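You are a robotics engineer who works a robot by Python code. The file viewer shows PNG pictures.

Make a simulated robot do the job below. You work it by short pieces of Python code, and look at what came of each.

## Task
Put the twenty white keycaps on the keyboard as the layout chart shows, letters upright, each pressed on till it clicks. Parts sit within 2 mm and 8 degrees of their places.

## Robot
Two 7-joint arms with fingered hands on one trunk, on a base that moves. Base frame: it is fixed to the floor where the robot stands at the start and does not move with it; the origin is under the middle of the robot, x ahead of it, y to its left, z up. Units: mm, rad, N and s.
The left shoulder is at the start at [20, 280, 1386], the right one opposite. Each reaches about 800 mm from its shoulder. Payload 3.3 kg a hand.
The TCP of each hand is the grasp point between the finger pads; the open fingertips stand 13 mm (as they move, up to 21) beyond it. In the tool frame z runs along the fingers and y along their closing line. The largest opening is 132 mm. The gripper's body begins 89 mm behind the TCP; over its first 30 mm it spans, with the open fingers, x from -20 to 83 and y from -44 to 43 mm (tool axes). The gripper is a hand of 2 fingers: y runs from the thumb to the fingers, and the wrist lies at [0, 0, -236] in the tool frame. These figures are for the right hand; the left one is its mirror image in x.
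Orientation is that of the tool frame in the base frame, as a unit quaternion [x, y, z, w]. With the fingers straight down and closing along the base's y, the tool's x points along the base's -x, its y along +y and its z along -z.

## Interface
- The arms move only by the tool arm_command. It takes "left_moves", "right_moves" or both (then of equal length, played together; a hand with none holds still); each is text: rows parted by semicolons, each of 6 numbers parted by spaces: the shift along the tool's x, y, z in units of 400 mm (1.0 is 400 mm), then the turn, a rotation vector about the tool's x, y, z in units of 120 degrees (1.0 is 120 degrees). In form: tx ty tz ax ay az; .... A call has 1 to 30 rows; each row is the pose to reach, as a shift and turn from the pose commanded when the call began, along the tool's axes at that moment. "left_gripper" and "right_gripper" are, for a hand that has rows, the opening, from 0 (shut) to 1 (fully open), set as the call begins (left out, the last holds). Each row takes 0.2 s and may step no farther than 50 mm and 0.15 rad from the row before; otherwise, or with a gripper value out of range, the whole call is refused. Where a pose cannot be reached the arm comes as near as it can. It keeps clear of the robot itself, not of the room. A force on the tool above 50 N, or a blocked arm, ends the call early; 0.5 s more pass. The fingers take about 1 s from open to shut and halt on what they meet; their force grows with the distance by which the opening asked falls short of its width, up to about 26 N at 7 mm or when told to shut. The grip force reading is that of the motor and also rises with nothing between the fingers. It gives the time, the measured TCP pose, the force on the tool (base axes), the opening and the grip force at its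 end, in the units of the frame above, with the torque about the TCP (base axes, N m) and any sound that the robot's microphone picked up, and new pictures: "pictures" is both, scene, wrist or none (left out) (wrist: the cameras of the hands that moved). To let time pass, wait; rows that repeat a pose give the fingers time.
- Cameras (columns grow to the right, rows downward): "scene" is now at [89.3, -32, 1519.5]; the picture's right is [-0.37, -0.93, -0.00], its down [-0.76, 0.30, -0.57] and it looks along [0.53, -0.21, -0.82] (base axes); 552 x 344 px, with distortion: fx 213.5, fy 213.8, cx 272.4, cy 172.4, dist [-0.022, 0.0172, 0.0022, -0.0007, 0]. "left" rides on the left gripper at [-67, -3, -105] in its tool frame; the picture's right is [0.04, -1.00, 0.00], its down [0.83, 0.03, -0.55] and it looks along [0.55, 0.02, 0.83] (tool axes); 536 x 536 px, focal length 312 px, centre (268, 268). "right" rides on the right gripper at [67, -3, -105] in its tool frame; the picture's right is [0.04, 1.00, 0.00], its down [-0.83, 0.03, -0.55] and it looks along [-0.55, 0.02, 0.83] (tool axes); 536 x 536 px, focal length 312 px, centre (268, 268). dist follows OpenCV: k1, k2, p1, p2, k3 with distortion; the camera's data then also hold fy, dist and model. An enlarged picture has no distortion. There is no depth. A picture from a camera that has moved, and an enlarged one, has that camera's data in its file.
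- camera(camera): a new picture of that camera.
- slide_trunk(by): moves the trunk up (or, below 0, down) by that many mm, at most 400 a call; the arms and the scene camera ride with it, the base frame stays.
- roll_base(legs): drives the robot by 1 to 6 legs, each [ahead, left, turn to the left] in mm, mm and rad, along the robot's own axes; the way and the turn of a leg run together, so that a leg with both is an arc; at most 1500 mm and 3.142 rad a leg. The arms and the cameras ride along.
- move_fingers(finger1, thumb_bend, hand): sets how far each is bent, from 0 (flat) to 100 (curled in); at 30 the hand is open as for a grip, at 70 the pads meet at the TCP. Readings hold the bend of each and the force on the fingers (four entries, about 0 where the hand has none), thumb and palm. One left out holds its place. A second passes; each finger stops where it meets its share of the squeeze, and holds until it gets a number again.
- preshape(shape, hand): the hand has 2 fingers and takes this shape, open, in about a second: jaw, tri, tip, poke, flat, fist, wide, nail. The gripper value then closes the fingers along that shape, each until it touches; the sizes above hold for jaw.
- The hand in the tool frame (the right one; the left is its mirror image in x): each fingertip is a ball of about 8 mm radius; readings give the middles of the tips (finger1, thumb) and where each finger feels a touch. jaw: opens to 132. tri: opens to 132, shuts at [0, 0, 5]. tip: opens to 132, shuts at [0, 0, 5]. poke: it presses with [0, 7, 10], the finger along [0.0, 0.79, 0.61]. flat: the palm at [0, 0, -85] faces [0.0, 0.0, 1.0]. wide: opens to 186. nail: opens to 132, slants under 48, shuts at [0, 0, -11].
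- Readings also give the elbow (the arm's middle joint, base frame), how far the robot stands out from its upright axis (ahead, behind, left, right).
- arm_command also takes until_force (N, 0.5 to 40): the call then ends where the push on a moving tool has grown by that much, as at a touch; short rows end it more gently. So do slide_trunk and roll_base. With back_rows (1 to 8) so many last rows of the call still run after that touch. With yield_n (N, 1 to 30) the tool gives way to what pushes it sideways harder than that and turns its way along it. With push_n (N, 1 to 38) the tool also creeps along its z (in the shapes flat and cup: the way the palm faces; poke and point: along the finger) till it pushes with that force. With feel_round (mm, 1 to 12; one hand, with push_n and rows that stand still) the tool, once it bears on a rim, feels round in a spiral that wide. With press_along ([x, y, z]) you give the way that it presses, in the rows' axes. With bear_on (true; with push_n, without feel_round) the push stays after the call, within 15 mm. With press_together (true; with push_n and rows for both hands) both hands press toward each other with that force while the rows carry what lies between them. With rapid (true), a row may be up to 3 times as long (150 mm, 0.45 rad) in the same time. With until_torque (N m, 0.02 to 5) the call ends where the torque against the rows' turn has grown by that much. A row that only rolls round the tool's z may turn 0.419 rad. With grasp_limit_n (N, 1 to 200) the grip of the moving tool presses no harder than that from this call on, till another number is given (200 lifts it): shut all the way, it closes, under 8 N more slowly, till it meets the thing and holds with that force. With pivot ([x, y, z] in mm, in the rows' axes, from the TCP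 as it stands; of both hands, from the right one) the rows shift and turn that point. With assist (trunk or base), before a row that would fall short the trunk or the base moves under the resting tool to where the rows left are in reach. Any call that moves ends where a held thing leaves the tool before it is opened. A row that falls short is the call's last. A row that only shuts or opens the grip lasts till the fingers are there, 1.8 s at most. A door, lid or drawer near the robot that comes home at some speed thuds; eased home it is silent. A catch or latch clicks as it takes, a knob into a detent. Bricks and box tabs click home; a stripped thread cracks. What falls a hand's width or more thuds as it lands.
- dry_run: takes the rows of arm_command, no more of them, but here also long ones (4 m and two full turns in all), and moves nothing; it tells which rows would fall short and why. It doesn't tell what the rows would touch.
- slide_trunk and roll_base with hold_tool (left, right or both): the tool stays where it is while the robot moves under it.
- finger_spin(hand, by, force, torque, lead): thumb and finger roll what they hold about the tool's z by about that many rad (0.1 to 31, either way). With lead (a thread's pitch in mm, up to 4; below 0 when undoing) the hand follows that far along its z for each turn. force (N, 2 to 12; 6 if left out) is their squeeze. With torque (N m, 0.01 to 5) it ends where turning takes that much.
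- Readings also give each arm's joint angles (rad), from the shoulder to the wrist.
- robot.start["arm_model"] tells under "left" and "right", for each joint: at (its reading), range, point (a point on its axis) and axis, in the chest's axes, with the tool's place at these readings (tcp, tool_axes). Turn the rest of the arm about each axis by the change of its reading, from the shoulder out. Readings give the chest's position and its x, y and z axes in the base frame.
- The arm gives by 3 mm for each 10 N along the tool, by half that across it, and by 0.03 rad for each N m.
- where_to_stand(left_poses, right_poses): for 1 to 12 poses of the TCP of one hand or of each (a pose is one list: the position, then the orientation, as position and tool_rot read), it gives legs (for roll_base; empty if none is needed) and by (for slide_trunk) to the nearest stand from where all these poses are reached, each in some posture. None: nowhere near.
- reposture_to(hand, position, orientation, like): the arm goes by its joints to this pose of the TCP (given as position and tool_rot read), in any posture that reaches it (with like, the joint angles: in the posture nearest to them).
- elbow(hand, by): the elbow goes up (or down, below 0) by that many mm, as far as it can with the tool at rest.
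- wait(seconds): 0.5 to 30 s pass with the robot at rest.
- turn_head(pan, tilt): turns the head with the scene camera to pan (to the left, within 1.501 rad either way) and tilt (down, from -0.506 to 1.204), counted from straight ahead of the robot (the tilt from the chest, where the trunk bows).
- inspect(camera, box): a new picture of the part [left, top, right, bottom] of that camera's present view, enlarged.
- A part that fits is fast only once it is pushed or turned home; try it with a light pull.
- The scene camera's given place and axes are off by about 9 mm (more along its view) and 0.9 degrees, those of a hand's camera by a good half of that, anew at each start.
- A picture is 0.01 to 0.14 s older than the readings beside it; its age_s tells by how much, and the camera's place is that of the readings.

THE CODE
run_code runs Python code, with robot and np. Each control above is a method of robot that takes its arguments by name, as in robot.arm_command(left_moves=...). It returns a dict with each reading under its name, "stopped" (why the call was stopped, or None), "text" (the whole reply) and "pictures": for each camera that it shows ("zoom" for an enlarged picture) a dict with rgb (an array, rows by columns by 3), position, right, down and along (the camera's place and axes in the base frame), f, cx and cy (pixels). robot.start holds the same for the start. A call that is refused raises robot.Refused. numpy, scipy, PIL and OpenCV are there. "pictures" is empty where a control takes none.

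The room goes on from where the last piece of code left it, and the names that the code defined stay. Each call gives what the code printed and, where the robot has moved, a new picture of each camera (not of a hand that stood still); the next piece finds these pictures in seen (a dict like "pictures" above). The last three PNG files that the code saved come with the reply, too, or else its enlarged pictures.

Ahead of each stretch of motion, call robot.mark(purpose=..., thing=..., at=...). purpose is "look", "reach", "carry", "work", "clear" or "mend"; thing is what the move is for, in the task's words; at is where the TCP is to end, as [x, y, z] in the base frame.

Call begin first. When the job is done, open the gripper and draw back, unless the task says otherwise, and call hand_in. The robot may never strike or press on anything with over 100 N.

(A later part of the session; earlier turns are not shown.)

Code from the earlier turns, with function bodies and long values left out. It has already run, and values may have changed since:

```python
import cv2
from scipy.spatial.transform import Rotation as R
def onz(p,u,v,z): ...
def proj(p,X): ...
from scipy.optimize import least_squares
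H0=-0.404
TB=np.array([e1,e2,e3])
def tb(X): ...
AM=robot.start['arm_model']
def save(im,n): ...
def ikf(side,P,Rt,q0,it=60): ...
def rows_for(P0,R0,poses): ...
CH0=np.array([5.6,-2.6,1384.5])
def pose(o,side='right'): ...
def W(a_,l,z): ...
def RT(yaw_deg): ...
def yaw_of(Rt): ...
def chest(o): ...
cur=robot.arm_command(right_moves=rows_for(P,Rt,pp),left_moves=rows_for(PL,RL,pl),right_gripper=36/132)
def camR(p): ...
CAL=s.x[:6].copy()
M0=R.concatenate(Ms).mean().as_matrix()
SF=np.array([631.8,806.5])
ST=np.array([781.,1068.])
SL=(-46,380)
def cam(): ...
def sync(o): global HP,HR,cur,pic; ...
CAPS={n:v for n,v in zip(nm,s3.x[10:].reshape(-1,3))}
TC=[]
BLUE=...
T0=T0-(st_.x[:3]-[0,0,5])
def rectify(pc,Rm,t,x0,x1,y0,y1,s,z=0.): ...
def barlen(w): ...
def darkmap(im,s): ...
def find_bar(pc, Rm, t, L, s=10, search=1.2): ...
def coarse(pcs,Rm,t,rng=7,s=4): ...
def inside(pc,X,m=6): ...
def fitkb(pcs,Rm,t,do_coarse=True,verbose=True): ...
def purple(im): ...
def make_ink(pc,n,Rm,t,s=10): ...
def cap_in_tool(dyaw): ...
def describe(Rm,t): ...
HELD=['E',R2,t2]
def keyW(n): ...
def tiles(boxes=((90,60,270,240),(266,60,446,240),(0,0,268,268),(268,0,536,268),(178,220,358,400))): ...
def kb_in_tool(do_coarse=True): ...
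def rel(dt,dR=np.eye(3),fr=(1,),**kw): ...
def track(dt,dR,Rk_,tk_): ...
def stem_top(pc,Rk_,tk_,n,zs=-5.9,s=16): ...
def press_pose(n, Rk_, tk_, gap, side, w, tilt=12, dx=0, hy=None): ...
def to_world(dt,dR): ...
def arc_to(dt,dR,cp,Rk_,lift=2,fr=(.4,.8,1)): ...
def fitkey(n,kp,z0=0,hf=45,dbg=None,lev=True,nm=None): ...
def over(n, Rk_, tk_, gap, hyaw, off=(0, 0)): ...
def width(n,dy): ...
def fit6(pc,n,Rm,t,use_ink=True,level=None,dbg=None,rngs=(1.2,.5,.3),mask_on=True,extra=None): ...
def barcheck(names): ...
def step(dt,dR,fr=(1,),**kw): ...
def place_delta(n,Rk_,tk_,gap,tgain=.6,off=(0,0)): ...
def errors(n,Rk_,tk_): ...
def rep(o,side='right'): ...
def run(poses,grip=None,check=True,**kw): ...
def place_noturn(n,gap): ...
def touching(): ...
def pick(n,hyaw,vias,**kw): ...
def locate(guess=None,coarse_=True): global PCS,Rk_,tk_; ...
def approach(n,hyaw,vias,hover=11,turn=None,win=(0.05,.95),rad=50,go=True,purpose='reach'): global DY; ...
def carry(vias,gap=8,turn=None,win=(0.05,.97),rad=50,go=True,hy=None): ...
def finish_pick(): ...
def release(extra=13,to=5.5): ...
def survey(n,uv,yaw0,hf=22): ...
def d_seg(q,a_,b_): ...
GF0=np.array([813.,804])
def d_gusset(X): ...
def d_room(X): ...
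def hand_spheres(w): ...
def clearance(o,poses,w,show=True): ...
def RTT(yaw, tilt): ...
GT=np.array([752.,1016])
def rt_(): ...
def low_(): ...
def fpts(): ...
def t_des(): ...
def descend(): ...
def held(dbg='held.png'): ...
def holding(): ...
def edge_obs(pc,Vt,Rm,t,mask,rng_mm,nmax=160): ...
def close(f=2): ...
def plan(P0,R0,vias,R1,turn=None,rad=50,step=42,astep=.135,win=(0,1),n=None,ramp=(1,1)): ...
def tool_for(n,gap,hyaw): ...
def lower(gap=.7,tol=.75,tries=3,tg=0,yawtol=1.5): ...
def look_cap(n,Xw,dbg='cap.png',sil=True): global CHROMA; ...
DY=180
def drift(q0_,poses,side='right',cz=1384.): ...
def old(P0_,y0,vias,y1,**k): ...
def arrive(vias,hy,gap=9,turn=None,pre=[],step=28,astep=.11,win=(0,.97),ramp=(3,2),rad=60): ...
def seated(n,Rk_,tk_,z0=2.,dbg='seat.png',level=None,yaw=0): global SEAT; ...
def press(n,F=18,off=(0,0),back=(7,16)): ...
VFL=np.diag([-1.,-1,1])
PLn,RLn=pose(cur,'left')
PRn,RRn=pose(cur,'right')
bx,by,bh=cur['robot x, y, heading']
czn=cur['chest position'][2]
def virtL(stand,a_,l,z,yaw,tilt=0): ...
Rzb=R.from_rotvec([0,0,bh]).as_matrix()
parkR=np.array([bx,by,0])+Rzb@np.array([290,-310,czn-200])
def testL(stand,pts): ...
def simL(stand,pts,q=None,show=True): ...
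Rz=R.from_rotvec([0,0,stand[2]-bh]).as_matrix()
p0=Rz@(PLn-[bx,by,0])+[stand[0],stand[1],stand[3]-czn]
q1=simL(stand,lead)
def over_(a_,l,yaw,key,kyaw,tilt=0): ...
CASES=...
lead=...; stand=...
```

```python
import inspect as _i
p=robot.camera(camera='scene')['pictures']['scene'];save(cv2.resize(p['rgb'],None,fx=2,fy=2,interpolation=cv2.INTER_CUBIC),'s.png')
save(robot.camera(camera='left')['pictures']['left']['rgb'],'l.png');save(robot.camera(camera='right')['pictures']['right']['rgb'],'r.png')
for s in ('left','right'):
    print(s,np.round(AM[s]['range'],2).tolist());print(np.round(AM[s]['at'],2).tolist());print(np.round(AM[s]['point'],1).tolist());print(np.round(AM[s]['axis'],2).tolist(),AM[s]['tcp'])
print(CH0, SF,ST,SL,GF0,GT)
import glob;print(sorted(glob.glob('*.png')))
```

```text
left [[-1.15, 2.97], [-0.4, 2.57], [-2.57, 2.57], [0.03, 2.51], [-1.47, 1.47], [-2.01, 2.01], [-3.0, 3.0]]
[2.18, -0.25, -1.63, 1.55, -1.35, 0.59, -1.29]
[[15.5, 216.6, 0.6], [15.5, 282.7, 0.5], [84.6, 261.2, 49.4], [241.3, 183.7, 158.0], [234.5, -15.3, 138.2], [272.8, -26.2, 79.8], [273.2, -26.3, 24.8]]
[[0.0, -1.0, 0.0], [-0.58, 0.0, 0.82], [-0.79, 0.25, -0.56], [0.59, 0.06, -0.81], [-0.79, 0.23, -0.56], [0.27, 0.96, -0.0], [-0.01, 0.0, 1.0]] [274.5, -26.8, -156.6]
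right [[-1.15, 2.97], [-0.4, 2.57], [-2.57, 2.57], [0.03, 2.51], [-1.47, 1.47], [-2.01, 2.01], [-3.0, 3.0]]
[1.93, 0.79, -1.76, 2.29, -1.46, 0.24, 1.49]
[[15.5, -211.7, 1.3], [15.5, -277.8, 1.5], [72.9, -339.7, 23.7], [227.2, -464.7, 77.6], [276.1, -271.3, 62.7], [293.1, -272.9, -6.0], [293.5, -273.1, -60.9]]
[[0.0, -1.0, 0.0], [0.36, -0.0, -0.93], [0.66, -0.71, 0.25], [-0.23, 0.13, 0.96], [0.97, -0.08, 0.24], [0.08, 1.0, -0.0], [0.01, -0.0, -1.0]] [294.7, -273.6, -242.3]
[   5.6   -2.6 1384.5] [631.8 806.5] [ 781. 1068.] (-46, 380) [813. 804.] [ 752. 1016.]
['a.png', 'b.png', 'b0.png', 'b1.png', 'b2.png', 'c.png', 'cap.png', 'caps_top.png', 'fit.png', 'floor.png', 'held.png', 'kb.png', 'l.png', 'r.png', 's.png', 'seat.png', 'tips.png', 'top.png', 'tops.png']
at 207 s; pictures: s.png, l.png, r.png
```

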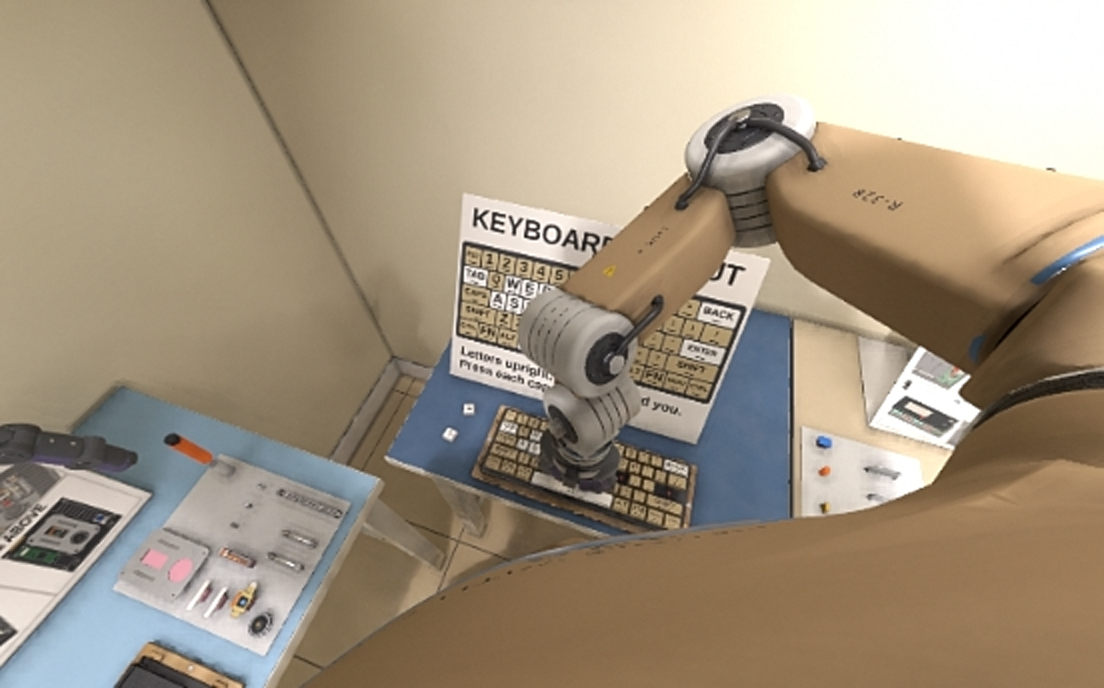

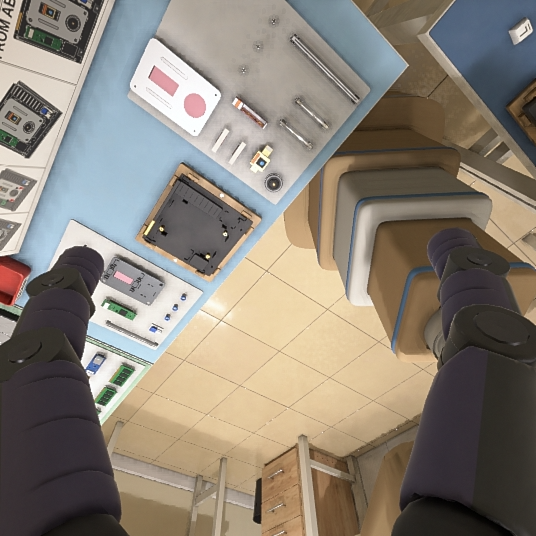

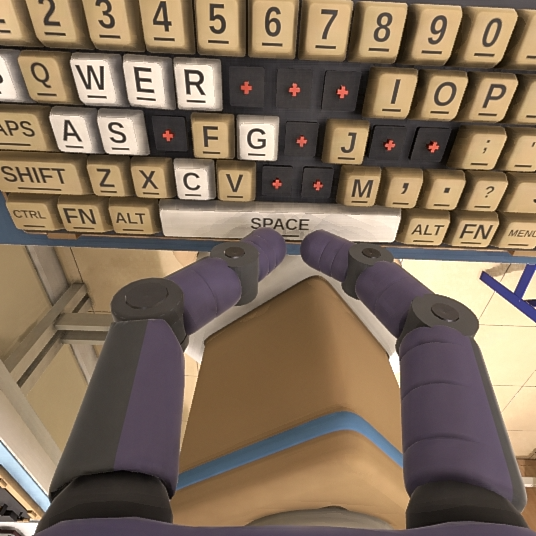

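```python
print(onz(p,390/2,358/2,0)@TB.T if False else tb(onz(p,390/2,358/2,0)))
print(bx,by,bh,czn,parkR,PLn,PRn)
st=(262,105,np.radians(-45),1320)
d=robot.dry_run(left_moves=rows_for(PLn,RLn,[virtL(st,*x) for x in [(600,300,1000,200),(576,315,816,202)]]),right_moves=rows_for(PRn,RRn,[(parkR,RRn)]*2))
print(d.keys());print(d['text'])
for n in ['T','Y','U','D','H','K','L','ENTER','B','N']: print(n,tb(keyW(n)).round(1))
```

```text
[1028.58 1008.34    0.  ]
255.8 -27.0 0.299 1318.5 [ 624.25 -237.82 1118.5 ] [ 449.   349.2 1134.9] [506.6 -83.5 862.6]
dict_keys(['stopped', 'text', 'left hand would fall short', 'left fingertips at the last pose, as now bent (base frame)', 'right fingertips at the last pose, as now bent (base frame)', 'pictures'])
left hand would fall short: row 1, 2 (row 1: joint 3, 4 at its end (1 is at the shoulder); short by 187.0 mm and 0.855 rad; another posture of the arm reaches the last pose; with assist the robot looks for a place from which the rows are in reach)
left fingertips at the last pose, as now bent (base frame): [[144.0, 353.0, 809.0], [292.0, 338.0, 810.0]]
right fingertips at the last pose, as now bent (base frame): [[618.0, -255.0, 1113.0], [626.0, -235.0, 1114.0]]
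T [556.4 136.  835.8]
Y [556.4 117.  835.8]
U [556.3  97.9 835.8]
D [537.3 169.4 835.8]
H [537.3 112.2 835.8]
K [537.3  74.1 835.8]
L [537.3  55.1 835.8]
ENTER [537.2 -14.  835.8]
B [518.3 121.8 835.8]
N [518.2 102.7 835.8]
at 207 s; pictures: scene
```

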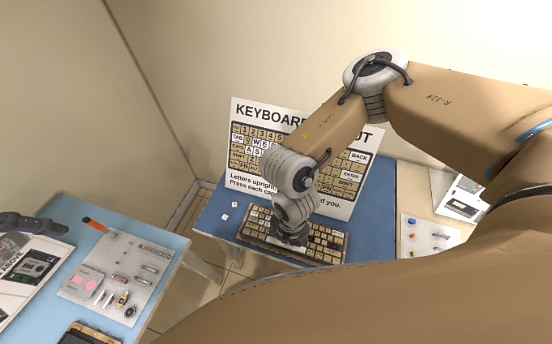

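```python
sync(cur)
print(tb(HP),yaw_of(HR),HELD[0],DY)
for n,hy in (('H',112),('H',202),('H',22),('L',170),('L',260),('L',80),('L',-10)):
    a_,l,yw=CAPS[n]
    pts=[(W(520,200,880),RT((180+hy)/2)),(W(a_,l,850),RT(hy)),(W(a_,l,814),RT(hy))]
    d=robot.dry_run(right_moves=rows_for(HP,HR,pts))
    pp=plan(HP,HR,[p_[0] for p_ in pts],RT(hy),turn=hy-180)
    print(n,hy,d['text'].split('\n')[0][:200]);clearance(cur,pp,25)
```

```text
[501.12 123.4  864.28] 179.89896456221524 SPACE 180
H 112 right hand would fall short: row 3 (row 3: the arm would meet the robot's body; short by 37.0 mm and 0.017 rad; the last pose is in reach with the trunk moved by -50.0 mm; with assist the robot looks 
pred q [ 1.27 -0.38 -2.38  0.6  -0.9   0.35 -0.02] maxerr 3.0 elbow [ 544.  131. 1222.] q7 range -0.59 -0.02
rows 10 hand (21.9, 9, 'chart', [0.0, -33.0, -17.0]) arm (119.6, 9, 'chart', 0)
H 202 right hand would fall short: row 2, 3 (row 2: the arm would meet the robot's body; short by 4.0 mm and 0.0 rad; the last pose is in reach with the trunk moved by -50.0 mm; with assist the robot looks 
pred q [ 1.27 -0.38 -2.38  0.6  -0.9   0.35 -1.59] maxerr 3.1 elbow [ 544.  131. 1222.] q7 range -1.65 -0.69
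rows 7 hand (29.0, 6, 'chart', [68.0, 0.0, -108.0]) arm (119.6, 6, 'chart', 0)
H 22 right hand would fall short: row 3 (row 3: the arm would meet the robot's body; short by 35.0 mm and 0.017 rad; the last pose is in reach with the trunk moved by -50.0 mm; with assist the robot looks 
pred q [ 1.27 -0.38 -2.38  0.6  -0.9   0.35  1.55] maxerr 3.0 elbow [ 544.  131. 1222.] q7 range -0.57 1.55
rows 22 hand (37.2, 21, 'chart', [0.0, -29.0, -10.0]) arm (119.6, 21, 'chart', 0)
L 170 right hand would fall short: row 2, 3 (row 2: the arm would meet the robot's body; short by 21.0 mm and 0.017 rad; the last pose is in reach with the trunk moved by -150.0 mm; with assist the robot lo
pred q [ 0.94 -0.38 -0.95  0.33 -1.04 -0.91 -2.02] maxerr 0.2 elbow [ 523.  118. 1178.] q7 range -2.02 -0.65
rows 7 hand (68.4, 6, 'chart', [68.0, 0.0, -108.0]) arm (144.2, 6, 'chart', 3)
L 260 right hand would fall short: row 2, 3 (row 2: the arm would meet the robot's body; short by 26.0 mm and 0.14 rad; the last pose is in reach with the trunk moved by -150.0 mm; with assist the robot loo
pred q [ 1.11 -0.38 -1.73  0.48 -1.16 -0.21 -2.98] maxerr 9.0 elbow [ 527.  127. 1199.] q7 range -2.98 -0.71
rows 12 hand (63.9, 11, 'chart', [0.0, 37.0, -27.0]) arm (161.3, 0, 'chart', 12)
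L 80 right hand would fall short: row 2, 3 (row 2: the arm would meet the robot's body; short by 19.0 mm and 0.122 rad; the last pose is in reach with the trunk moved by -100.0 mm; with assist the robot lo
pred q [ 0.94 -0.38 -0.95  0.33 -1.04 -0.91 -0.45] maxerr 0.1 elbow [ 523.  118. 1178.] q7 range -0.58 0.14
rows 14 hand (63.9, 13, 'chart', [0.0, -37.0, -27.0]) arm (144.2, 13, 'chart', 3)
L -10 right hand would fall short: row 2, 3 (row 2: the arm would meet the robot's body; short by 26.0 mm and 0.942 rad; the last pose is in reach with the trunk moved by -150.0 mm; with assist the robot lo
pred q [ 0.94 -0.38 -0.95  0.33 -1.04 -0.91  1.12] maxerr 0.2 elbow [ 523.  118. 1178.] q7 range -0.57 1.36
rows 26 hand (90.4, 25, 'chart', [0.0, 33.0, -17.0]) arm (144.3, 25, 'chart', 3)
at 207 s; pictures: scene
```

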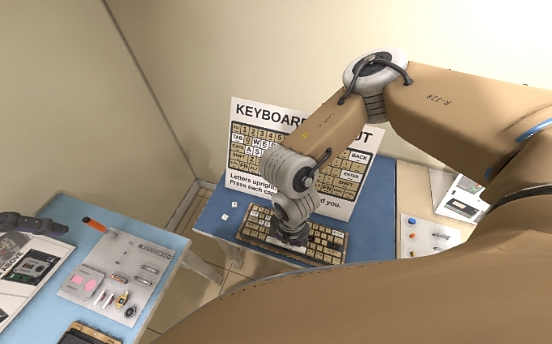

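```python
def cyc(a_,l,yaw,key,kyaw,lc=110,tilt=0,zc=1095):
    ka,kl=tb(keyW(key))[:2];a2=min(a_,875)
    return [(a2,l,1000,yaw),(a_,l,815,yaw,tilt),(a2,l,815,yaw),(a2,l,1020,yaw),(835,l*.6+lc*.4,zc,yaw*.8+kyaw*.2),(750,lc,zc,yaw*.6+kyaw*.4),(670,min(lc,kl),1000,yaw*.3+kyaw*.7),(ka+20,kl,885,kyaw),(ka,kl,845,kyaw),(ka+20,kl,885,kyaw),(670,min(lc,kl),1000,kyaw),(750,lc,zc,kyaw)]
pre=[(760,120,1110,180),(830,150,1100,250)]
for st in [(262,105,-45,1330),(275,105,-45,1330),(262,130,-45,1310),(262,105,-35,1300),(255,105,-55,1340)]:
    s=(st[0],st[1],np.radians(st[2]),st[3]);print('==',st,'shoulder',(np.array(st[:2])+R.from_rotvec([0,0,s[2]]).apply([21,280,0])[:2]).round())
    for nm_,c in (('U',cyc(864,127,284,'U',180)),('T',cyc(859,293,252,'T',360)),('D',cyc(874,340,274,'D',270)),('Y',cyc(912,84,355,'Y',360,tilt=7))):
        print(nm_,testL(s,pre+c))
```

```text
== (262, 105, -45, 1330) shoulder [475. 288.]
U ['every row is in reach']
T ['left hand would fall short: row 9, 10, 11, 12, 13, 14 (row 9: joint 3, 7 at its end (1 is at the shoulder); short by 35.0 mm and 1.658 rad; another posture of the arm reaches the last pose; with assist the robot looks for a place ']
D ['left hand would fall short: row 7 (row 7: joint 3, 5 at its end (1 is at the shoulder); short by 105.0 mm and 0.017 rad; another posture of the arm reaches the last pose; with assist the robot looks for a place from which the rows']
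Y ['left hand would fall short: row 3, 4, 5, 6, 7, 8, 9, 10, 11, 12, 13, 14 (row 3: joint 3, 7 at its end (1 is at the shoulder); short by 52.0 mm and 1.815 rad; another posture of the arm reaches the last pose; with assist the robot ']
== (275, 105, -45, 1330) shoulder [488. 288.]
U ['every row is in reach']
T ['left hand would fall short: row 9, 10, 11, 12, 13, 14 (row 9: joint 3, 7 at its end (1 is at the shoulder); short by 34.0 mm and 1.606 rad; another posture of the arm reaches the last pose; with assist the robot looks for a place ']
D ['left hand would fall short: row 6, 7 (row 6: joint 3, 5 at its end (1 is at the shoulder); short by 9.0 mm and 0.0 rad; another posture of the arm reaches the last pose; with assist the robot looks for a place from which the rows ']
Y ['left hand would fall short: row 3, 4, 5, 6, 7, 8, 9, 10, 11, 12, 13, 14 (row 3: joint 3, 7 at its end (1 is at the shoulder); short by 51.0 mm and 1.78 rad; another posture of the arm reaches the last pose; with assist the robot l']
== (262, 130, -45, 1310) shoulder [475. 313.]
U ['every row is in reach']
T ['left hand would fall short: row 9, 10, 11, 12, 13, 14 (row 9: joint 3, 7 at its end (1 is at the shoulder); short by 34.0 mm and 1.623 rad; another posture of the arm reaches the last pose; with assist the robot looks for a place ']
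D ['every row is in reach']
Y ['left hand would fall short: row 3, 4, 5, 6, 7, 8, 9, 10, 11, 12, 13, 14 (row 3: joint 3, 7 at its end (1 is at the shoulder); short by 51.0 mm and 1.798 rad; another posture of the arm reaches the last pose; with assist the robot ']
== (262, 105, -35, 1300) shoulder [440. 322.]
U ['every row is in reach']
T ['left hand would fall short: row 9, 10, 11, 12, 13, 14 (row 9: joint 3, 7 at its end (1 is at the shoulder); short by 36.0 mm and 1.71 rad; another posture of the arm reaches the last pose; with assist the robot looks for a place f']
D ['every row is in reach']
Y ['left hand would fall short: row 3, 4, 5, 6, 7, 8, 9, 10, 11, 12, 13, 14 (row 3: joint 3, 7 at its end (1 is at the shoulder); short by 54.0 mm and 1.868 rad; another posture of the arm reaches the last pose; with assist the robot ']
== (255, 105, -55, 1340) shoulder [496. 248.]
U ['every row is in reach']
T ['left hand would fall short: row 3, 4, 9, 10, 11, 12, 13, 14 (row 3: joint 3, 5 at its end (1 is at the shoulder); short by 180.0 mm and 0.052 rad; another posture of the arm reaches the last pose; with assist the robot looks for a']
D ['left hand would fall short: row 3, 4, 10, 11, 12, 13 (row 3: joint 3, 5 at its end (1 is at the shoulder); short by 222.0 mm and 0.419 rad; another posture of the arm reaches the last pose; with assist the robot looks for a place ']
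Y ['left hand would fall short: row 3, 4, 5, 6, 7, 8, 9, 10, 11, 12, 13, 14 (row 3: joint 3, 7 at its end (1 is at the shoulder); short by 53.0 mm and 1.868 rad; another posture of the arm reaches the last pose; with assist the robot ']
at 207 s; pictures: scene
```

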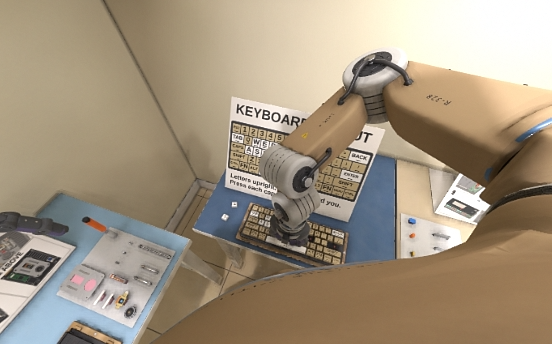

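```python
def rows_for(P0,R0,poses):
    out=[];prev=np.zeros(3)
    for P,Rt in poses:
        t=R0.T@(np.array(P)-P0)/400;v=R.from_matrix(R0.T@Rt).as_rotvec();n_=np.linalg.norm(v)
        if n_>1e-6:
            c=[v/n_*(n_+2*np.pi*k) for k in (-1,0,1)];v=min(c,key=lambda x:np.linalg.norm(x-prev))
        prev=v
        out.append(' '.join('%.6f'%x for x in np.r_[t,v/np.radians(120)]))
    return '; '.join(out)
for st in [(262,105,-45,1330),(275,105,-45,1330),(262,130,-45,1310),(275,130,-45,1330),(262,105,-35,1300),(280,110,-40,1320)]:
    s=(st[0],st[1],np.radians(st[2]),st[3]);print('==',st,'shoulder',(np.array(st[:2])+R.from_rotvec([0,0,s[2]]).apply([21,280,0])[:2]).round())
    for nm_,c in (('T',cyc(859,293,252,'T',360)),('D',cyc(874,340,274,'D',270)),('D',cyc(874,340,364,'D',360)),('Y',cyc(912,84,355,'Y',360,tilt=7)),('ENT',cyc(923,245,347,'ENTER',360,tilt=12)),('B',cyc(919,164,360,'B',360,tilt=11)),('N',cyc(919,334,360,'N',360,tilt=11))):
        print(nm_,[x[:150] for x in testL(s,pre+c)])
```

```text
== (262, 105, -45, 1330) shoulder [475. 288.]
T ['every row is in reach']
D ['left hand would fall short: row 7 (row 7: joint 3, 5 at its end (1 is at the shoulder); short by 105.0 mm and 0.017 rad; another posture of the arm re']
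D ['left hand would fall short: row 7 (row 7: joint 3, 5 at its end (1 is at the shoulder); short by 111.0 mm and 0.017 rad; another posture of the arm re']
Y ['every row is in reach']
ENT ['every row is in reach']
B ['every row is in reach']
N ['every row is in reach']
== (275, 105, -45, 1330) shoulder [488. 288.]
T ['every row is in reach']
D ['left hand would fall short: row 6, 7 (row 6: joint 3, 5 at its end (1 is at the shoulder); short by 9.0 mm and 0.0 rad; another posture of the arm rea']
D ['left hand would fall short: row 6, 7 (row 6: joint 3, 5 at its end (1 is at the shoulder); short by 10.0 mm and 0.0 rad; another posture of the arm re']
Y ['every row is in reach']
ENT ['every row is in reach']
B ['every row is in reach']
N ['left hand would fall short: row 6, 7 (row 6: joint 3, 5 at its end (1 is at the shoulder); short by 5.0 mm and 0.0 rad; another posture of the arm rea']
== (262, 130, -45, 1310) shoulder [475. 313.]
T ['every row is in reach']
D ['every row is in reach']
D ['every row is in reach']
Y ['every row is in reach']
ENT ['every row is in reach']
B ['every row is in reach']
N ['every row is in reach']
== (275, 130, -45, 1330) shoulder [488. 313.]
T ['every row is in reach']
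D ['every row is in reach']
D ['every row is in reach']
Y ['every row is in reach']
ENT ['every row is in reach']
B ['every row is in reach']
N ['every row is in reach']
== (262, 105, -35, 1300) shoulder [440. 322.]
T ['every row is in reach']
D ['every row is in reach']
D ['every row is in reach']
Y ['left hand would fall short: row 4, 5 (row 4: joint 3 at its end (1 is at the shoulder); short by 36.0 mm and 0.017 rad; another posture of the arm rea']
ENT ['every row is in reach']
B ['every row is in reach']
N ['every row is in reach']
== (280, 110, -40, 1320) shoulder [476. 311.]
T ['every row is in reach']
D ['every row is in reach']
D ['every row is in reach']
Y ['every row is in reach']
ENT ['every row is in reach']
B ['every row is in reach']
N ['every row is in reach']
at 207 s; pictures: scene
```

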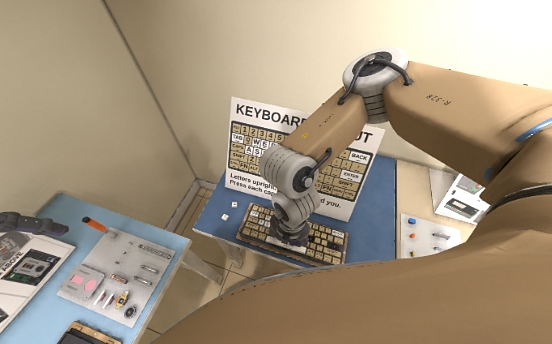

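```python
pl2=robot.camera(camera='left')['pictures']['left']
z=robot.inspect(camera='left',box=[270,80,536,346])['pictures']['zoom'];im=z['rgb'].copy()
Rb=R.from_rotvec([0,0,bh]).as_matrix()
def sq(hx,hy,zz,ox=0): return np.array([[hx+ox,hy,0],[hx+ox,-hy,0],[-hx+ox,-hy,0],[-hx+ox,hy,0]])@Rb.T+[bx,by,zz]
save(cv2.resize(im,None,fx=1.7,fy=1.7),'a.png');zl=z
print(z['rgb'].shape,tb(z['position']))
```

```text
(536, 536, 3) [ 328.85  536.57 1240.  ]
at 207 s; pictures: a.png
```

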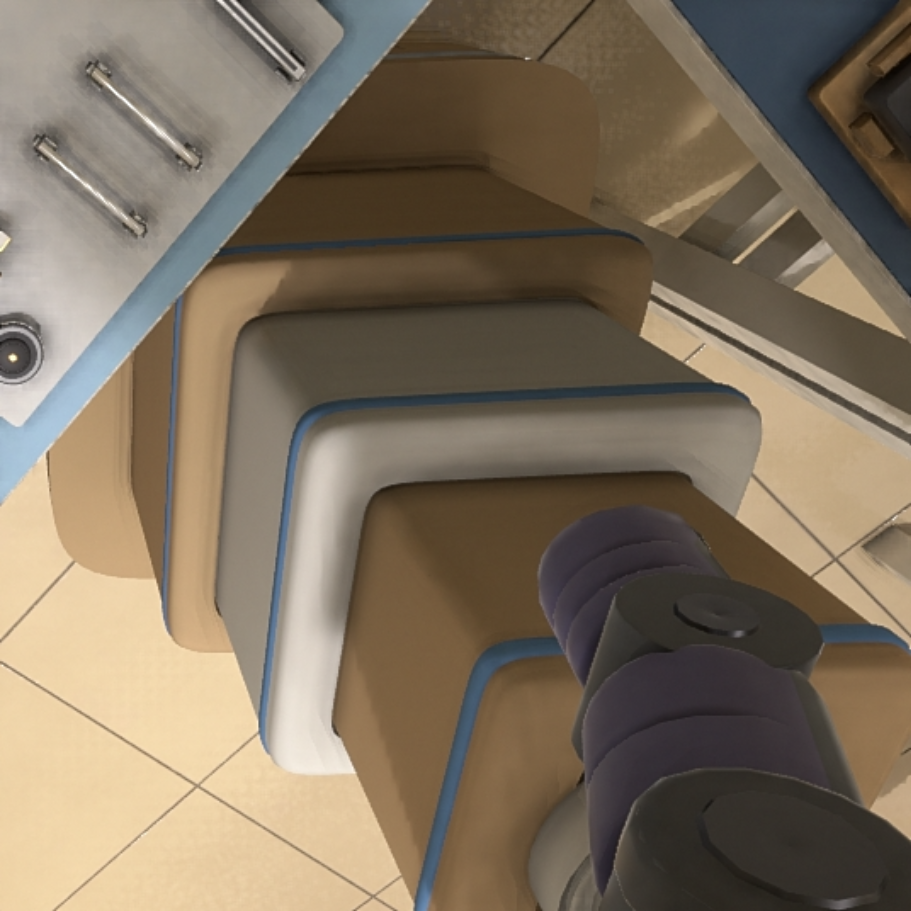

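```python
for nm_,uv in (('s1',{0:(180,258),1:(660,230),3:(161,655)}),('s2',{0:(293,403),1:(768,383),3:(256,778)}),('s3',{0:(478,645),1:(925,622)}),('base',{1:(610,55),3:(45,575)})):
    def f(x): 
        S_=sq(x[0],x[1],x[2]);return np.concatenate([proj(zl,S_[k])*1.7-np.array(v) for k,v in uv.items()])
    s=least_squares(f,[120,120,700]);print(nm_,s.x,np.abs(s.fun).max())
LEGS=[(490,530,-180,-140),(490,530,350,390),(370,410,435,475),(-220,-180,435,475)]
def boxd(c,h,hx,hy,rc,boxes):
    pts=np.vstack([np.array([[a_,l] for a_ in np.linspace(b[0],b[1],b[4] if len(b)>4 else 5) for l in np.linspace(b[2],b[3],b[5] if len(b)>4 else 5)]) for b in boxes])-c
    q=np.abs(pts@np.array([[np.cos(h),-np.sin(h)],[np.sin(h),np.cos(h)]]))-[hx-rc,hy-rc]
    return (np.linalg.norm(np.maximum(q,0),axis=1)+np.minimum(q.max(1),0)-rc).min()
def rot2(h): return np.array([[np.cos(h),-np.sin(h)],[np.sin(h),np.cos(h)]])
def leg_for(c0,h0,c1,h1):
    th=h1-h0;d=rot2(-h0)@(np.array(c1)-c0);return np.r_[rot2(-th/2)@d/np.sinc(th/2/np.pi),th]
def along(c0,h0,leg,n=30):
    return [(np.array(c0)+rot2(h0+leg[2]*t/2)@leg[:2]*t*np.sinc(leg[2]*t/2/np.pi),h0+leg[2]*t) for t in np.linspace(0,1,n)]
c0=tb([bx,by,0])[:2];h0=bh-H0;print(c0,np.degrees(h0))
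goal=(np.array([272,128.]),np.radians(-44))
res=[]
for ca in range(170,250,10):
    for cl in range(70,140,10):
        for hh in (10,0,-10,-20,-30,-44):
            l1=leg_for(c0,h0,(ca,cl),np.radians(hh));l2=leg_for(np.array([ca,cl]),np.radians(hh),*goal)
            m=min(boxd(c,h,280,230,0,LEGS) for c,h in along(c0,h0,l1,16)+along((ca,cl),np.radians(hh),l2,12))
            res.append((round(m),round(np.linalg.norm(l1[:2])+np.linalg.norm(l2[:2])),ca,cl,hh))
res.sort(key=lambda r:(-r[0],r[1]));print(res[:12])
l1=leg_for(c0,h0,*goal);print('one leg',min(boxd(c,h,280,230,0,LEGS) for c,h in along(c0,h0,l1)), 'goal',boxd(*goal,280,230,0,LEGS),'start',boxd(c0,h0,280,230,0,LEGS))
```

```text
s1 [166.72 168.68 456.92] 12.143301970159541
s2 [133.83 132.27 661.88] 14.100642740382796
s3 [ 94.24  96.18 850.23] 4.303932917771476
base [250.6  250.38 163.06] 10.786844742040138
[245.82  75.73] 40.27893299769688
[(28, 191, 170, 90, 10), (26, 190, 170, 100, 10), (26, 194, 170, 80, 10), (25, 190, 170, 90, 0), (25, 190, 170, 100, 0), (24, 191, 170, 110, -10), (23, 170, 180, 100, 0), (23, 191, 170, 110, 0), (23, 195, 170, 120, -10), (22, 172, 180, 110, 0), (21, 151, 190, 100, 0), (21, 171, 180, 90, 10)]
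one leg -7.613796577996084 goal 58.91383900894766 start 47.00950744656723
at 207 s; pictures: none, as the robot has not moved
```

```python
def rb(X): return (Rb.T@(X-[bx,by,0])).round()
for zz in (140,163,200,240):
    print(zz,'s1 foot FR',rb(onz(zl,487/1.7,163/1.7,zz)),'s1 foot RL',rb(onz(zl,130/1.7,490/1.7,zz)),'front',rb(onz(zl,480/1.7,58/1.7,zz)),'right',rb(onz(zl,599/1.7,150/1.7,zz)),'corner',rb(onz(zl,580/1.7,80/1.7,zz)),'left',rb(onz(zl,48/1.7,480/1.7,zz)),'rear',rb(onz(zl,130/1.7,578/1.7,zz)),'skirt',rb(onz(zl,420/1.7,38/1.7,zz)))
z=robot.inspect(camera='left',box=[360,70,470,180])['pictures']['zoom'];save(np.clip(z['rgb']*1.6,0,255).astype(np.uint8),'a.png');zl2=z
print(robot.start['stands out'])
```

```text
140 s1 foot FR [ 158. -164.  140.] s1 foot RL [-171.  165.  140.] front [ 247. -138.  140.] right [ 166. -267.  140.] corner [ 226. -234.  140.] left [-155.  257.  140.] rear [-286.  161.  140.] skirt [265. -81. 140.]
163 s1 foot FR [ 163. -154.  163.] s1 foot RL [-160.  168.  163.] front [ 250. -129.  163.] right [ 170. -256.  163.] corner [ 229. -223.  163.] left [-144.  258.  163.] rear [-272.  164.  163.] skirt [267. -73. 163.]
200 s1 foot FR [ 169. -139.  200.] s1 foot RL [-142.  172.  200.] front [ 254. -115.  200.] right [ 176. -237.  200.] corner [ 233. -205.  200.] left [-127.  260.  200.] rear [-251.  169.  200.] skirt [271. -61. 200.]
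240 s1 foot FR [ 177. -122.  240.] s1 foot RL [-122.  177.  240.] front [258. -99. 240.] right [ 183. -216.  240.] corner [ 238. -185.  240.] left [-108.  261.  240.] rear [-227.  174.  240.] skirt [274. -47. 240.]
[374.0, 280.0, 341.0, 535.0]
at 207 s; pictures: a.png
```

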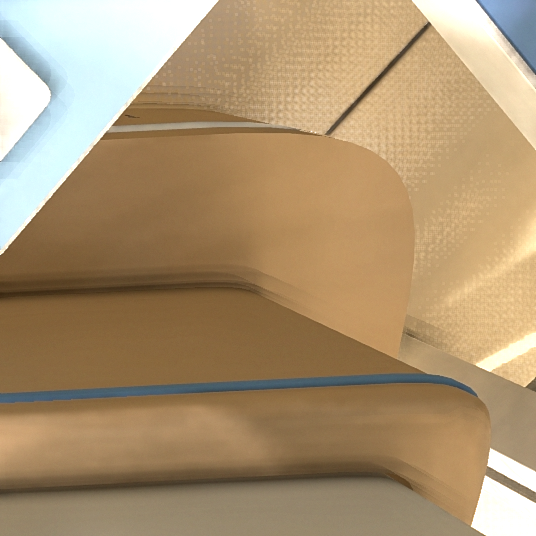

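```python
goal=(np.array([272,120.]),np.radians(-44));res=[]
for ca in range(140,230,10):
    for cl in range(70,140,10):
        for hh in (20,10,0,-10,-20,-30):
            l1=leg_for(c0,h0,(ca,cl),np.radians(hh));l2=leg_for(np.array([ca,cl]),np.radians(hh),*goal)
            m=min(boxd(c,h,280,260,85,LEGS) for c,h in along(c0,h0,l1,16)+along((ca,cl),np.radians(hh),l2,12))
            res.append((round(m),round(np.linalg.norm(l1[:2])+np.linalg.norm(l2[:2])),ca,cl,hh))
res.sort(key=lambda r:(-r[0],r[1]));print(res[:8]);print([r for r in res if r[0]>=25][-8:])
s=(272,120,np.radians(-44),1325)
q=simL(s,[(696,130,1134,136)]+pre+cyc(864,127,284,'U',180))
print();q=simL(s,[(750,110,1095,180),(835,250,1095,250)]+cyc(874,340,274,'D',270),q)
print();q=simL(s,[(750,110,1095,270),(835,100,1095,340)]+cyc(912,84,355,'Y',360,tilt=7),q)
```

```text
[(35, 188, 170, 100, 0), (35, 191, 170, 80, 10), (35, 194, 170, 120, -10), (35, 200, 170, 130, -10), (35, 208, 160, 90, 10), (35, 208, 160, 100, 0), (35, 210, 160, 80, 10), (35, 210, 160, 110, 0)]
[(26, 230, 150, 90, 20), (26, 230, 150, 110, -20), (26, 233, 150, 70, 0), (25, 151, 190, 80, 10), (25, 219, 160, 130, 0), (25, 221, 160, 130, -30), (25, 228, 150, 90, -10), (25, 253, 140, 120, 10)]
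     [ 696  130 1134  136    0] [ 2.21  0.83 -1.88  2.25 -1.45  0.43 -1.76] err 0 elbow [ 748.  331. 1445.] arm clear 153
     [ 760  120 1110  180    0] [ 2.13  0.84 -1.99  1.96 -1.44  0.34 -1.3 ] err 0 elbow [ 756.  325. 1427.] arm clear 141
     [ 830  150 1100  250    0] [ 2.13  0.9  -2.11  1.69 -1.45  0.32 -0.43] err 0 elbow [ 758.  341. 1418.] arm clear 71
     [ 864  127 1000  284    0] [ 1.82  0.8  -2.11  1.42 -1.24  0.22  0.05] err 0 elbow [ 772.  299. 1363.] arm clear 37
     [864 127 815 284   0] [ 1.33  0.59 -2.18  0.97 -0.83  0.21 -0.04] err 0 elbow [ 756.  247. 1246.] arm clear 29
     [864 127 815 284   0] [ 1.33  0.59 -2.18  0.97 -0.83  0.21 -0.04] err 0 elbow [ 756.  247. 1246.] arm clear 29
     [ 864  127 1020  284    0] [ 1.86  0.8  -2.1   1.43 -1.28  0.24  0.05] err 0 elbow [ 770.  302. 1373.] arm clear 37
     [ 835.  120. 1095.  263.    0.] [ 2.07  0.8  -2.08  1.58 -1.42  0.33 -0.2 ] err 0 elbow [ 760.  311. 1416.] arm clear 66
     [ 750.  110. 1095.  242.    0.] [ 2.09  0.8  -1.99  1.99 -1.4   0.3  -0.15] err 0 elbow [ 757.  313. 1423.] arm clear 144
     [ 670.   98. 1000.  211.    0.] [ 1.84  0.66 -2.04  2.2  -1.21  0.   -0.34] err 0 elbow [ 765.  259. 1378.] arm clear 136
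     [576.  98. 885. 180.   0.] [ 1.49  0.35 -2.16  2.15 -1.08 -0.39 -0.66] err 0 elbow [ 737.  175. 1284.] arm clear 154
     [556.  98. 845. 180.   0.] [ 1.36  0.29 -2.19  2.04 -1.03 -0.48 -0.69] err 0 elbow [ 722.  164. 1248.] arm clear 131
     [576.  98. 885. 180.   0.] [ 1.49  0.35 -2.16  2.15 -1.08 -0.39 -0.66] err 0 elbow [ 737.  175. 1284.] arm clear 154
     [ 670.   98. 1000.  180.    0.] [ 1.87  0.65 -2.07  2.2  -1.18  0.   -0.88] err 0 elbow [ 764.  258. 1382.] arm clear 137
     [ 750  110 1095  180    0] [ 2.14  0.79 -2.06  1.99 -1.35  0.32 -1.23] err 0 elbow [ 754.  313. 1431.] arm clear 147

     [ 750  110 1095  180    0] [ 2.14  0.79 -2.06  1.99 -1.35  0.32 -1.23] err 0 elbow [ 754.  313. 1431.] arm clear 147
     [ 835  250 1095  250    0] [ 2.46  1.15 -2.45  1.85 -1.45  0.29 -0.59] err 0 elbow [ 735.  428. 1415.] arm clear 66
     [ 874  340 1000  274    0] [ 2.31  1.39 -2.55  1.6  -1.32  0.11 -0.57] err 0 elbow [ 727.  470. 1353.] arm clear 27
     [874 340 815 274   0] [ 1.45  1.09 -2.52  1.27 -0.52  0.2  -0.41] err 0 elbow [ 760.  392. 1283.] arm clear 27
     [874 340 815 274   0] [ 1.45  1.09 -2.52  1.27 -0.52  0.2  -0.41] err 0 elbow [ 760.  392. 1283.] arm clear 27
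     [ 874  340 1020  274    0] [ 2.33  1.4  -2.47  1.6  -1.42  0.11 -0.58] err 0 elbow [ 725.  472. 1354.] arm clear 27
     [ 835.  248. 1095.  273.    0.] [ 2.45  1.15 -2.44  1.85 -1.44  0.29 -0.18] err 0 elbow [ 736.  426. 1415.] arm clear 66
     [ 750.  110. 1095.  272.    0.] [ 2.23  0.75 -2.22  2.   -1.23  0.35  0.4 ] err 0 elbow [ 746.  310. 1451.] arm clear 151
     [ 670.  110. 1000.  271.    0.] [ 1.96  0.64 -2.22  2.24 -1.07  0.    0.72] err 0 elbow [ 760.  262. 1402.] arm clear 141
     [557. 169. 885. 270.   0.] [ 1.49  0.38 -2.35  2.38 -1.01 -0.61  1.05] err 0 elbow [ 742.  184. 1282.] arm clear 152
     [537. 169. 845. 270.   0.] [ 1.34  0.31 -2.37  2.26 -0.97 -0.7   1.01] err 0 elbow [ 726.  175. 1240.] arm clear 125
     [557. 169. 885. 270.   0.] [ 1.49  0.38 -2.34  2.38 -1.01 -0.61  1.05] err 0 elbow [ 742.  184. 1282.] arm clear 152
     [ 670  110 1000  270    0] [ 1.97  0.64 -2.22  2.24 -1.07  0.    0.7 ] err 0 elbow [ 759.  261. 1403.] arm clear 142
     [ 750  110 1095  270    0] [ 2.24  0.75 -2.22  2.01 -1.22  0.35  0.36] err 0 elbow [ 746.  310. 1451.] arm clear 151

     [ 750  110 1095  270    0] [ 2.24  0.75 -2.22  2.01 -1.22  0.35  0.36] err 0 elbow [ 746.  310. 1451.] arm clear 151
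     [ 835  100 1095  340    0] [ 2.12  0.7  -2.21  1.55 -1.31  0.41  1.18] err 0 elbow [ 753.  288. 1432.] arm clear 66
     [ 875   84 1000  355    0] [ 1.83  0.61 -2.24  1.23 -1.14  0.37  1.31] err 0 elbow [ 763.  247. 1370.] arm clear 26
     [912  84 815 355   7] [ 1.29  0.37 -2.35  0.61 -0.72  0.36  1.26] err 0 elbow [ 730.  193. 1227.] arm clear 18
     [875  84 815 355   0] [ 1.31  0.38 -2.32  0.67 -0.78  0.43  1.26] err 0 elbow [ 733.  194. 1232.] arm clear 26
     [ 875   84 1020  355    0] [ 1.87  0.61 -2.22  1.23 -1.19  0.38  1.29] err 0 elbow [ 762.  249. 1380.] arm clear 26
     [ 835.   94. 1095.  356.    0.] [ 2.07  0.7  -2.14  1.51 -1.36  0.38  1.44] err 0 elbow [ 755.  284. 1425.] arm clear 66
     [ 750.  110. 1095.  357.    0.] [ 2.11  0.8  -2.02  1.99 -1.37  0.31  1.85] err 0 elbow [ 756.  313. 1427.] arm clear 145
     [ 670.  110. 1000.  358.    0.] [ 1.85  0.7  -2.05  2.24 -1.21 -0.01  2.23] err 0 elbow [ 767.  270. 1377.] arm clear 134
     [576. 117. 885. 360.   0.] [ 1.46  0.41 -2.15  2.21 -1.11 -0.45  2.49] err 0 elbow [ 743.  190. 1277.] arm clear 148
     [556. 117. 845. 360.   0.] [ 1.33  0.34 -2.19  2.1  -1.05 -0.54  2.45] err 0 elbow [ 728.  179. 1241.] arm clear 123
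     [576. 117. 885. 360.   0.] [ 1.46  0.41 -2.15  2.21 -1.11 -0.45  2.49] err 0 elbow [ 743.  190. 1277.] arm clear 148
     [ 670  110 1000  360    0] [ 1.85  0.7  -2.05  2.24 -1.21 -0.01  2.26] err 0 elbow [ 767.  270. 1378.] arm clear 134
     [ 750  110 1095  360    0] [ 2.11  0.8  -2.03  1.99 -1.37  0.31  1.9 ] err 0 elbow [ 756.  313. 1427.] arm clear 145
at 207 s; pictures: none, as the robot has not moved
```

```python
def near(n,yaw,kyaw):
    a_,l,_=CAPS[n];ka,kl=tb(keyW(n))[:2]
    return [(660,140,1020,160),(620,220,900,(160+yaw)/2),(a_,l,850,yaw),(a_,l,814,yaw),(a_,l,865,yaw),((a_+ka)/2,(l+kl)/2,872,(yaw+kyaw)/2),(ka,kl,862,kyaw),(ka,kl,845,kyaw)]
for cz in (1335,1350,1365,1380):
    s=(272,120,np.radians(-44),cz);print('==',cz)
    for nm_,c in (('H',near('H',202,270)),('H',near('H',112,180)),('L',near('L',170,360)),('L',near('L',80,270))):
        print(nm_,[x[:150] for x in testL(s,c)])
    for nm_,c in (('U',cyc(864,127,284,'U',180,zc=1108)),('T',cyc(859,293,252,'T',360,zc=1108)),('D',cyc(874,340,364,'D',360,zc=1108)),('Y',cyc(912,84,355,'Y',360,tilt=7,zc=1108)),('ENT',cyc(923,245,347,'ENTER',360,tilt=12,zc=1108)),('B',cyc(919,164,360,'B',360,tilt=11,zc=1108)),('N',cyc(919,334,360,'N',360,tilt=11,zc=1108))):
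        print(nm_,[x[:150] for x in testL(s,pre+c)])
```

```text
== 1335
H ['every row is in reach']
H ['every row is in reach']
L ['every row is in reach']
L ['left hand would fall short: row 3, 4, 5 (row 3: joint 7 at its end (1 is at the shoulder); short by 28.0 mm and 0.122 rad; another posture of the arm ']
U ['every row is in reach']
T ['every row is in reach']
D ['every row is in reach']
Y ['every row is in reach']
ENT ['every row is in reach']
B ['every row is in reach']
N ['every row is in reach']
== 1350
H ['every row is in reach']
H ['every row is in reach']
L ['every row is in reach']
L ['left hand would fall short: row 3, 4, 5, 6 (row 3: joint 7 at its end (1 is at the shoulder); short by 33.0 mm and 0.14 rad; another posture of the ar']
U ['every row is in reach']
T ['every row is in reach']
D ['every row is in reach']
Y ['every row is in reach']
ENT ['every row is in reach']
B ['every row is in reach']
N ['every row is in reach']
== 1365
H ['every row is in reach']
H ['every row is in reach']
L ['every row is in reach']
L ['left hand would fall short: row 3, 4, 5, 6 (row 3: joint 7 at its end (1 is at the shoulder); short by 45.0 mm and 0.209 rad; another posture of the a']
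U ['every row is in reach']
T ['every row is in reach']
D ['every row is in reach']
Y ['every row is in reach']
ENT ['every row is in reach']
B ['every row is in reach']
N ['every row is in reach']
== 1380
H ['every row is in reach']
H ['every row is in reach']
L ['every row is in reach']
L ['left hand would fall short: row 3, 4, 5, 6 (row 3: joint 3, 7 at its end (1 is at the shoulder); short by 41.0 mm and 0.192 rad; another posture of th']
U ['every row is in reach']
T ['every row is in reach']
D ['every row is in reach']
Y ['left hand would fall short: row 4, 5 (row 4: joint 3 at its end (1 is at the shoulder); short by 16.0 mm and 0.0 rad; another posture of the arm reach']
ENT ['every row is in reach']
B ['every row is in reach']
N ['every row is in reach']
at 207 s; pictures: scene
```

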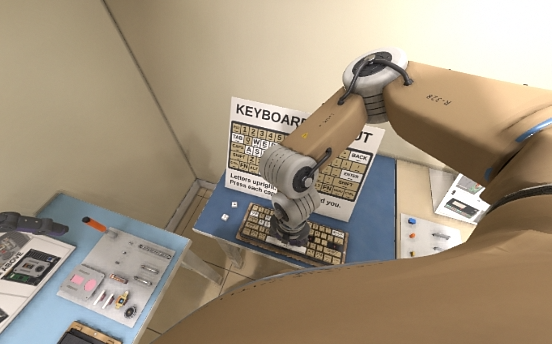

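```python
parkR=np.array([bx,by,0])+Rb@np.array([290,-310,0])+[0,0,1120]
pp=plan(HP,HR,[HP+[0,0,70],parkR],RT(165),rad=70,step=45,ramp=(2,2));print(clearance(cur,pp,132))
robot.mark(purpose='clear',thing='keycap SPACE',at=parkR.round().tolist())
o=run(pp,grip=132)
print(o['stands out'],o['chest position'])
```

```text
pred q [ 2.21  0.9  -1.91  2.3  -1.45  0.4  -0.82] maxerr 0.0 elbow [ 703. -177. 1433.] q7 range -0.82 -0.38
rows 10 hand (96.3, 9, 'chart', [0.0, -74.0, 5.0]) arm (163.4, 0, 'chart', 12)
(96.3, 163.4, np.float64(0.048875103970686506))
t 210.1 F [0.5, -0.6, -0.7] open 131.5 ff [0.0, 0.0] q [2.37, 0.86, -2.12, 2.33, -1.3, 0.41, -0.79] elbow [ 694. -181. 1456.] stopped None
   at [ 668.99   26.8  1117.72] yaw 165.3 aim [ 667.48   26.72 1120.  ]
[389.0, 298.0, 548.0, 556.0] [258.3, -26.4, 1319.2]
at 210 s; pictures: scene, right
```

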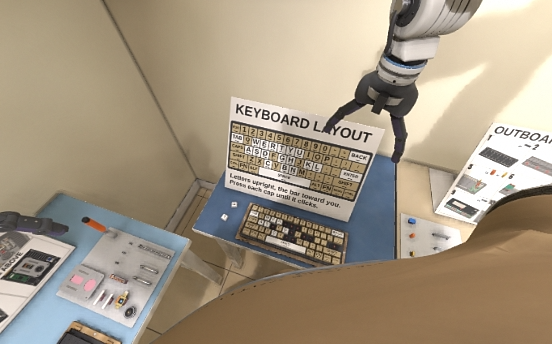

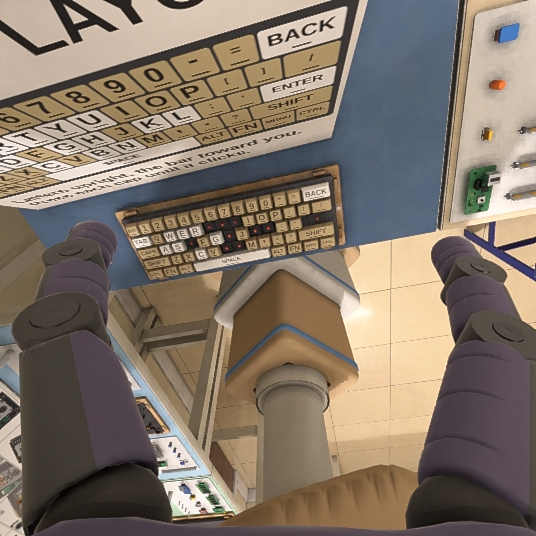

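```python
prW=cam();oRW=cur
robot.mark(purpose='reach',thing='keycap H',at=W(576,315,816).round().tolist())
o=robot.slide_trunk(by=32);print(o['chest position'],o['stopped'],o['robot x, y, heading'])
x_,y_,h_=o['robot x, y, heading'];c0=tb([x_,y_,0])[:2];h0=h_-H0
l1=leg_for(c0,h0,(170,100),0.);l2=leg_for(np.array([170,100.]),0.,*goal);print(l1,l2)
o=robot.roll_base(legs=[[round(float(v),3) for v in l1],[round(float(v),3) for v in l2]]);print(o['text'])
x_,y_,h_=o['robot x, y, heading'];print(tb([x_,y_,0]),np.degrees(h_-H0))
```

```text
[258.0, -26.3, 1352.2] None [255.8, -27.0, 0.299]
[-64.14  49.91  -0.7 ] [89.26 58.17 -0.77]
time: 215.5
left_position: [690.3, -145.9, 1167.8]
left_tool_rot: [0.545, 0.838, 0.001, 0.0]
left_ft_force: [0.8, 0.5, -0.2]
left_ft_torque: [0.02, -0.01, 0.03]
left_opening: 131.9
left_finger_force: 0.1
left_shape: jaw
left_bend: [30.0, 30.0]
left_finger forces: [0.0, 0.1, 0.1, 0.0, 0.1, 0.1]
left_fingertips: [[0.1, 73.3, 4.9], [0.0, -75.2, 5.0]]
left_joint angles: [2.234, 0.852, -1.859, 2.281, -1.461, 0.464, -1.749]
left_elbow: [811.5, 24.1, 1475.5]
right_position: [128.3, -385.1, 1149.2]
right_tool_rot: [-0.492, 0.871, 0.001, -0.001]
right_ft_force: [-0.1, 0.1, 0.0]
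right_ft_torque: [0.0, 0.01, 0.01]
right_opening: 131.5
right_finger_force: 0.0
right_shape: jaw
right_bend: [30.0, 30.0]
right_finger forces: [0.0, 0.1, 0.1, 0.1, 0.1, 0.1]
right_fingertips: [[-0.3, 73.9, 5.2], [0.5, -74.7, 5.5]]
right_joint angles: [2.194, 0.906, -1.868, 2.328, -1.461, 0.41, -0.794]
right_elbow: [-81.4, -368.0, 1460.9]
trunk travel left (down, up): [-632.0, 129.0]
robot x, y, heading: [292.2, 3.6, -1.151]
stands out: [389.0, 289.0, 548.0, 560.0]
chest position: [296.1, -0.2, 1349.8]
chest axes: [[0.4051, -0.9142, -0.0056], [0.9143, 0.4051, 0.0003], [0.002, -0.0052, 1.0]]
head pan, tilt: [-0.379, 0.958]
[267.26 118.17   0.  ] -42.79994729627249
at 216 s; pictures: scene, right, left
```

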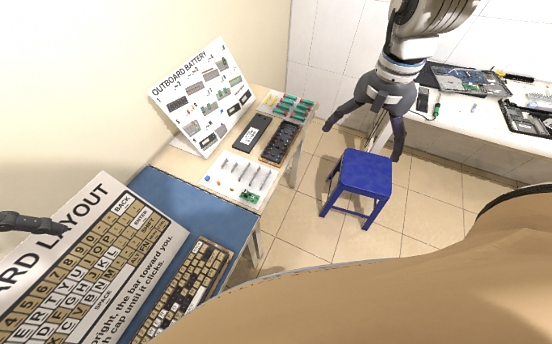

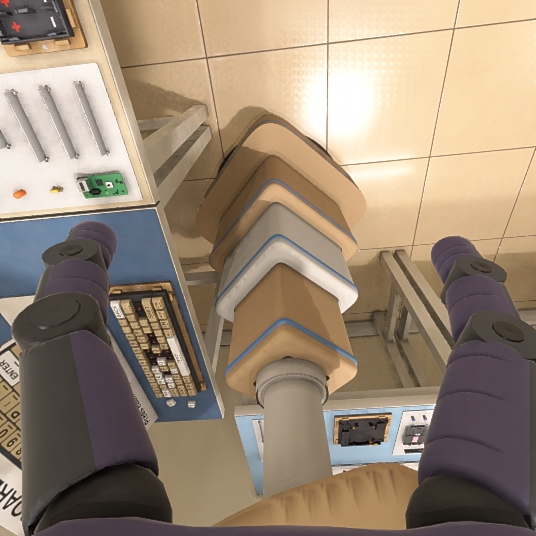

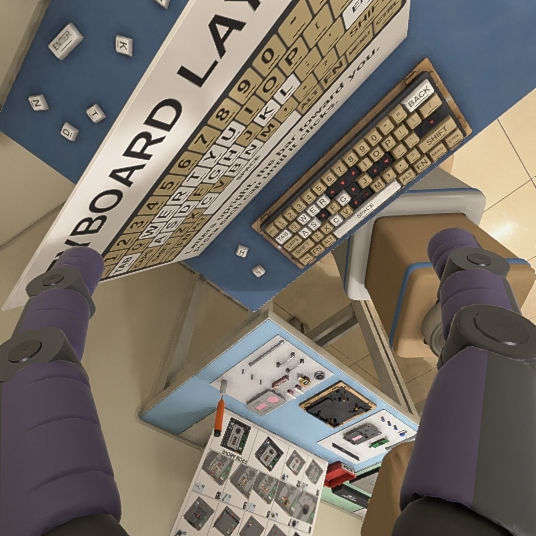

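```python
oS2=o;pl3=robot.camera(camera='left')['pictures']['left']
RIGHTCAL=(CAL.copy(),M0.copy(),T0.copy())
print({k:v for k,v in pl3.items() if k!='rgb'})
prs=[(robot.start,robot.start['pictures']['left']),(oRW,pl2),(oS2,pl3)]
Ms=[];Ts=[]
for o_,p_ in prs:
    P_,R_=pose(o_,'left');R_=R_@VFL;Ms.append(R_.T@camR(p_));Ts.append(R_.T@(np.array(p_['position'])-P_));print(np.round(Ms[-1].T,4).tolist(),Ts[-1])
print(np.round(M0.T,4).tolist(),T0,np.round(CAL,4).tolist())
a=cv2.flip(pl3['rgb'],1);b=prW['rgb']
save(np.hstack([a,b]),'a.png')
print(len(TC),[ (t[1],t[0]['f']) for t in TC],BLUE)
```

```text
{'position': array([ 714.3, -209.5, 1273.4]), 'right': array([-0.93, -0.37, -0.  ]), 'down': array([-0.31,  0.77,  0.55]), 'along': array([-0.2 ,  0.52, -0.83]), 'f': 311.7, 'cx': 268.0, 'cy': 268.0, 'age_s': 0.02}
[[-0.0442, 0.999, -0.0008], [-0.8317, -0.0373, -0.554], [-0.5535, -0.0238, 0.8325]] [  66.29    4.72 -107.61]
[[-0.0396, 0.9992, -0.0016], [-0.8315, -0.0339, -0.5545], [-0.5541, -0.0207, 0.8322]] [  67.      0.8  -105.41]
[[-0.0415, 0.9991, 0.0001], [-0.8327, -0.0346, -0.5527], [-0.5522, -0.0231, 0.8334]] [  67.75    3.68 -105.68]
[[0.0404, 0.9992, -0.0002], [-0.8312, 0.0335, -0.5549], [-0.5544, 0.0226, 0.8319]] [  65.3    -2.07 -104.14] [-4.3001, 0.378, -3.0394, -0.013, 0.0006, -0.0013]
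4 [(131.8, 311.7), (36.2, 879.2), (27.1, 1044.1), (27.1, 1856.2)] True
at 216 s; pictures: a.png
```

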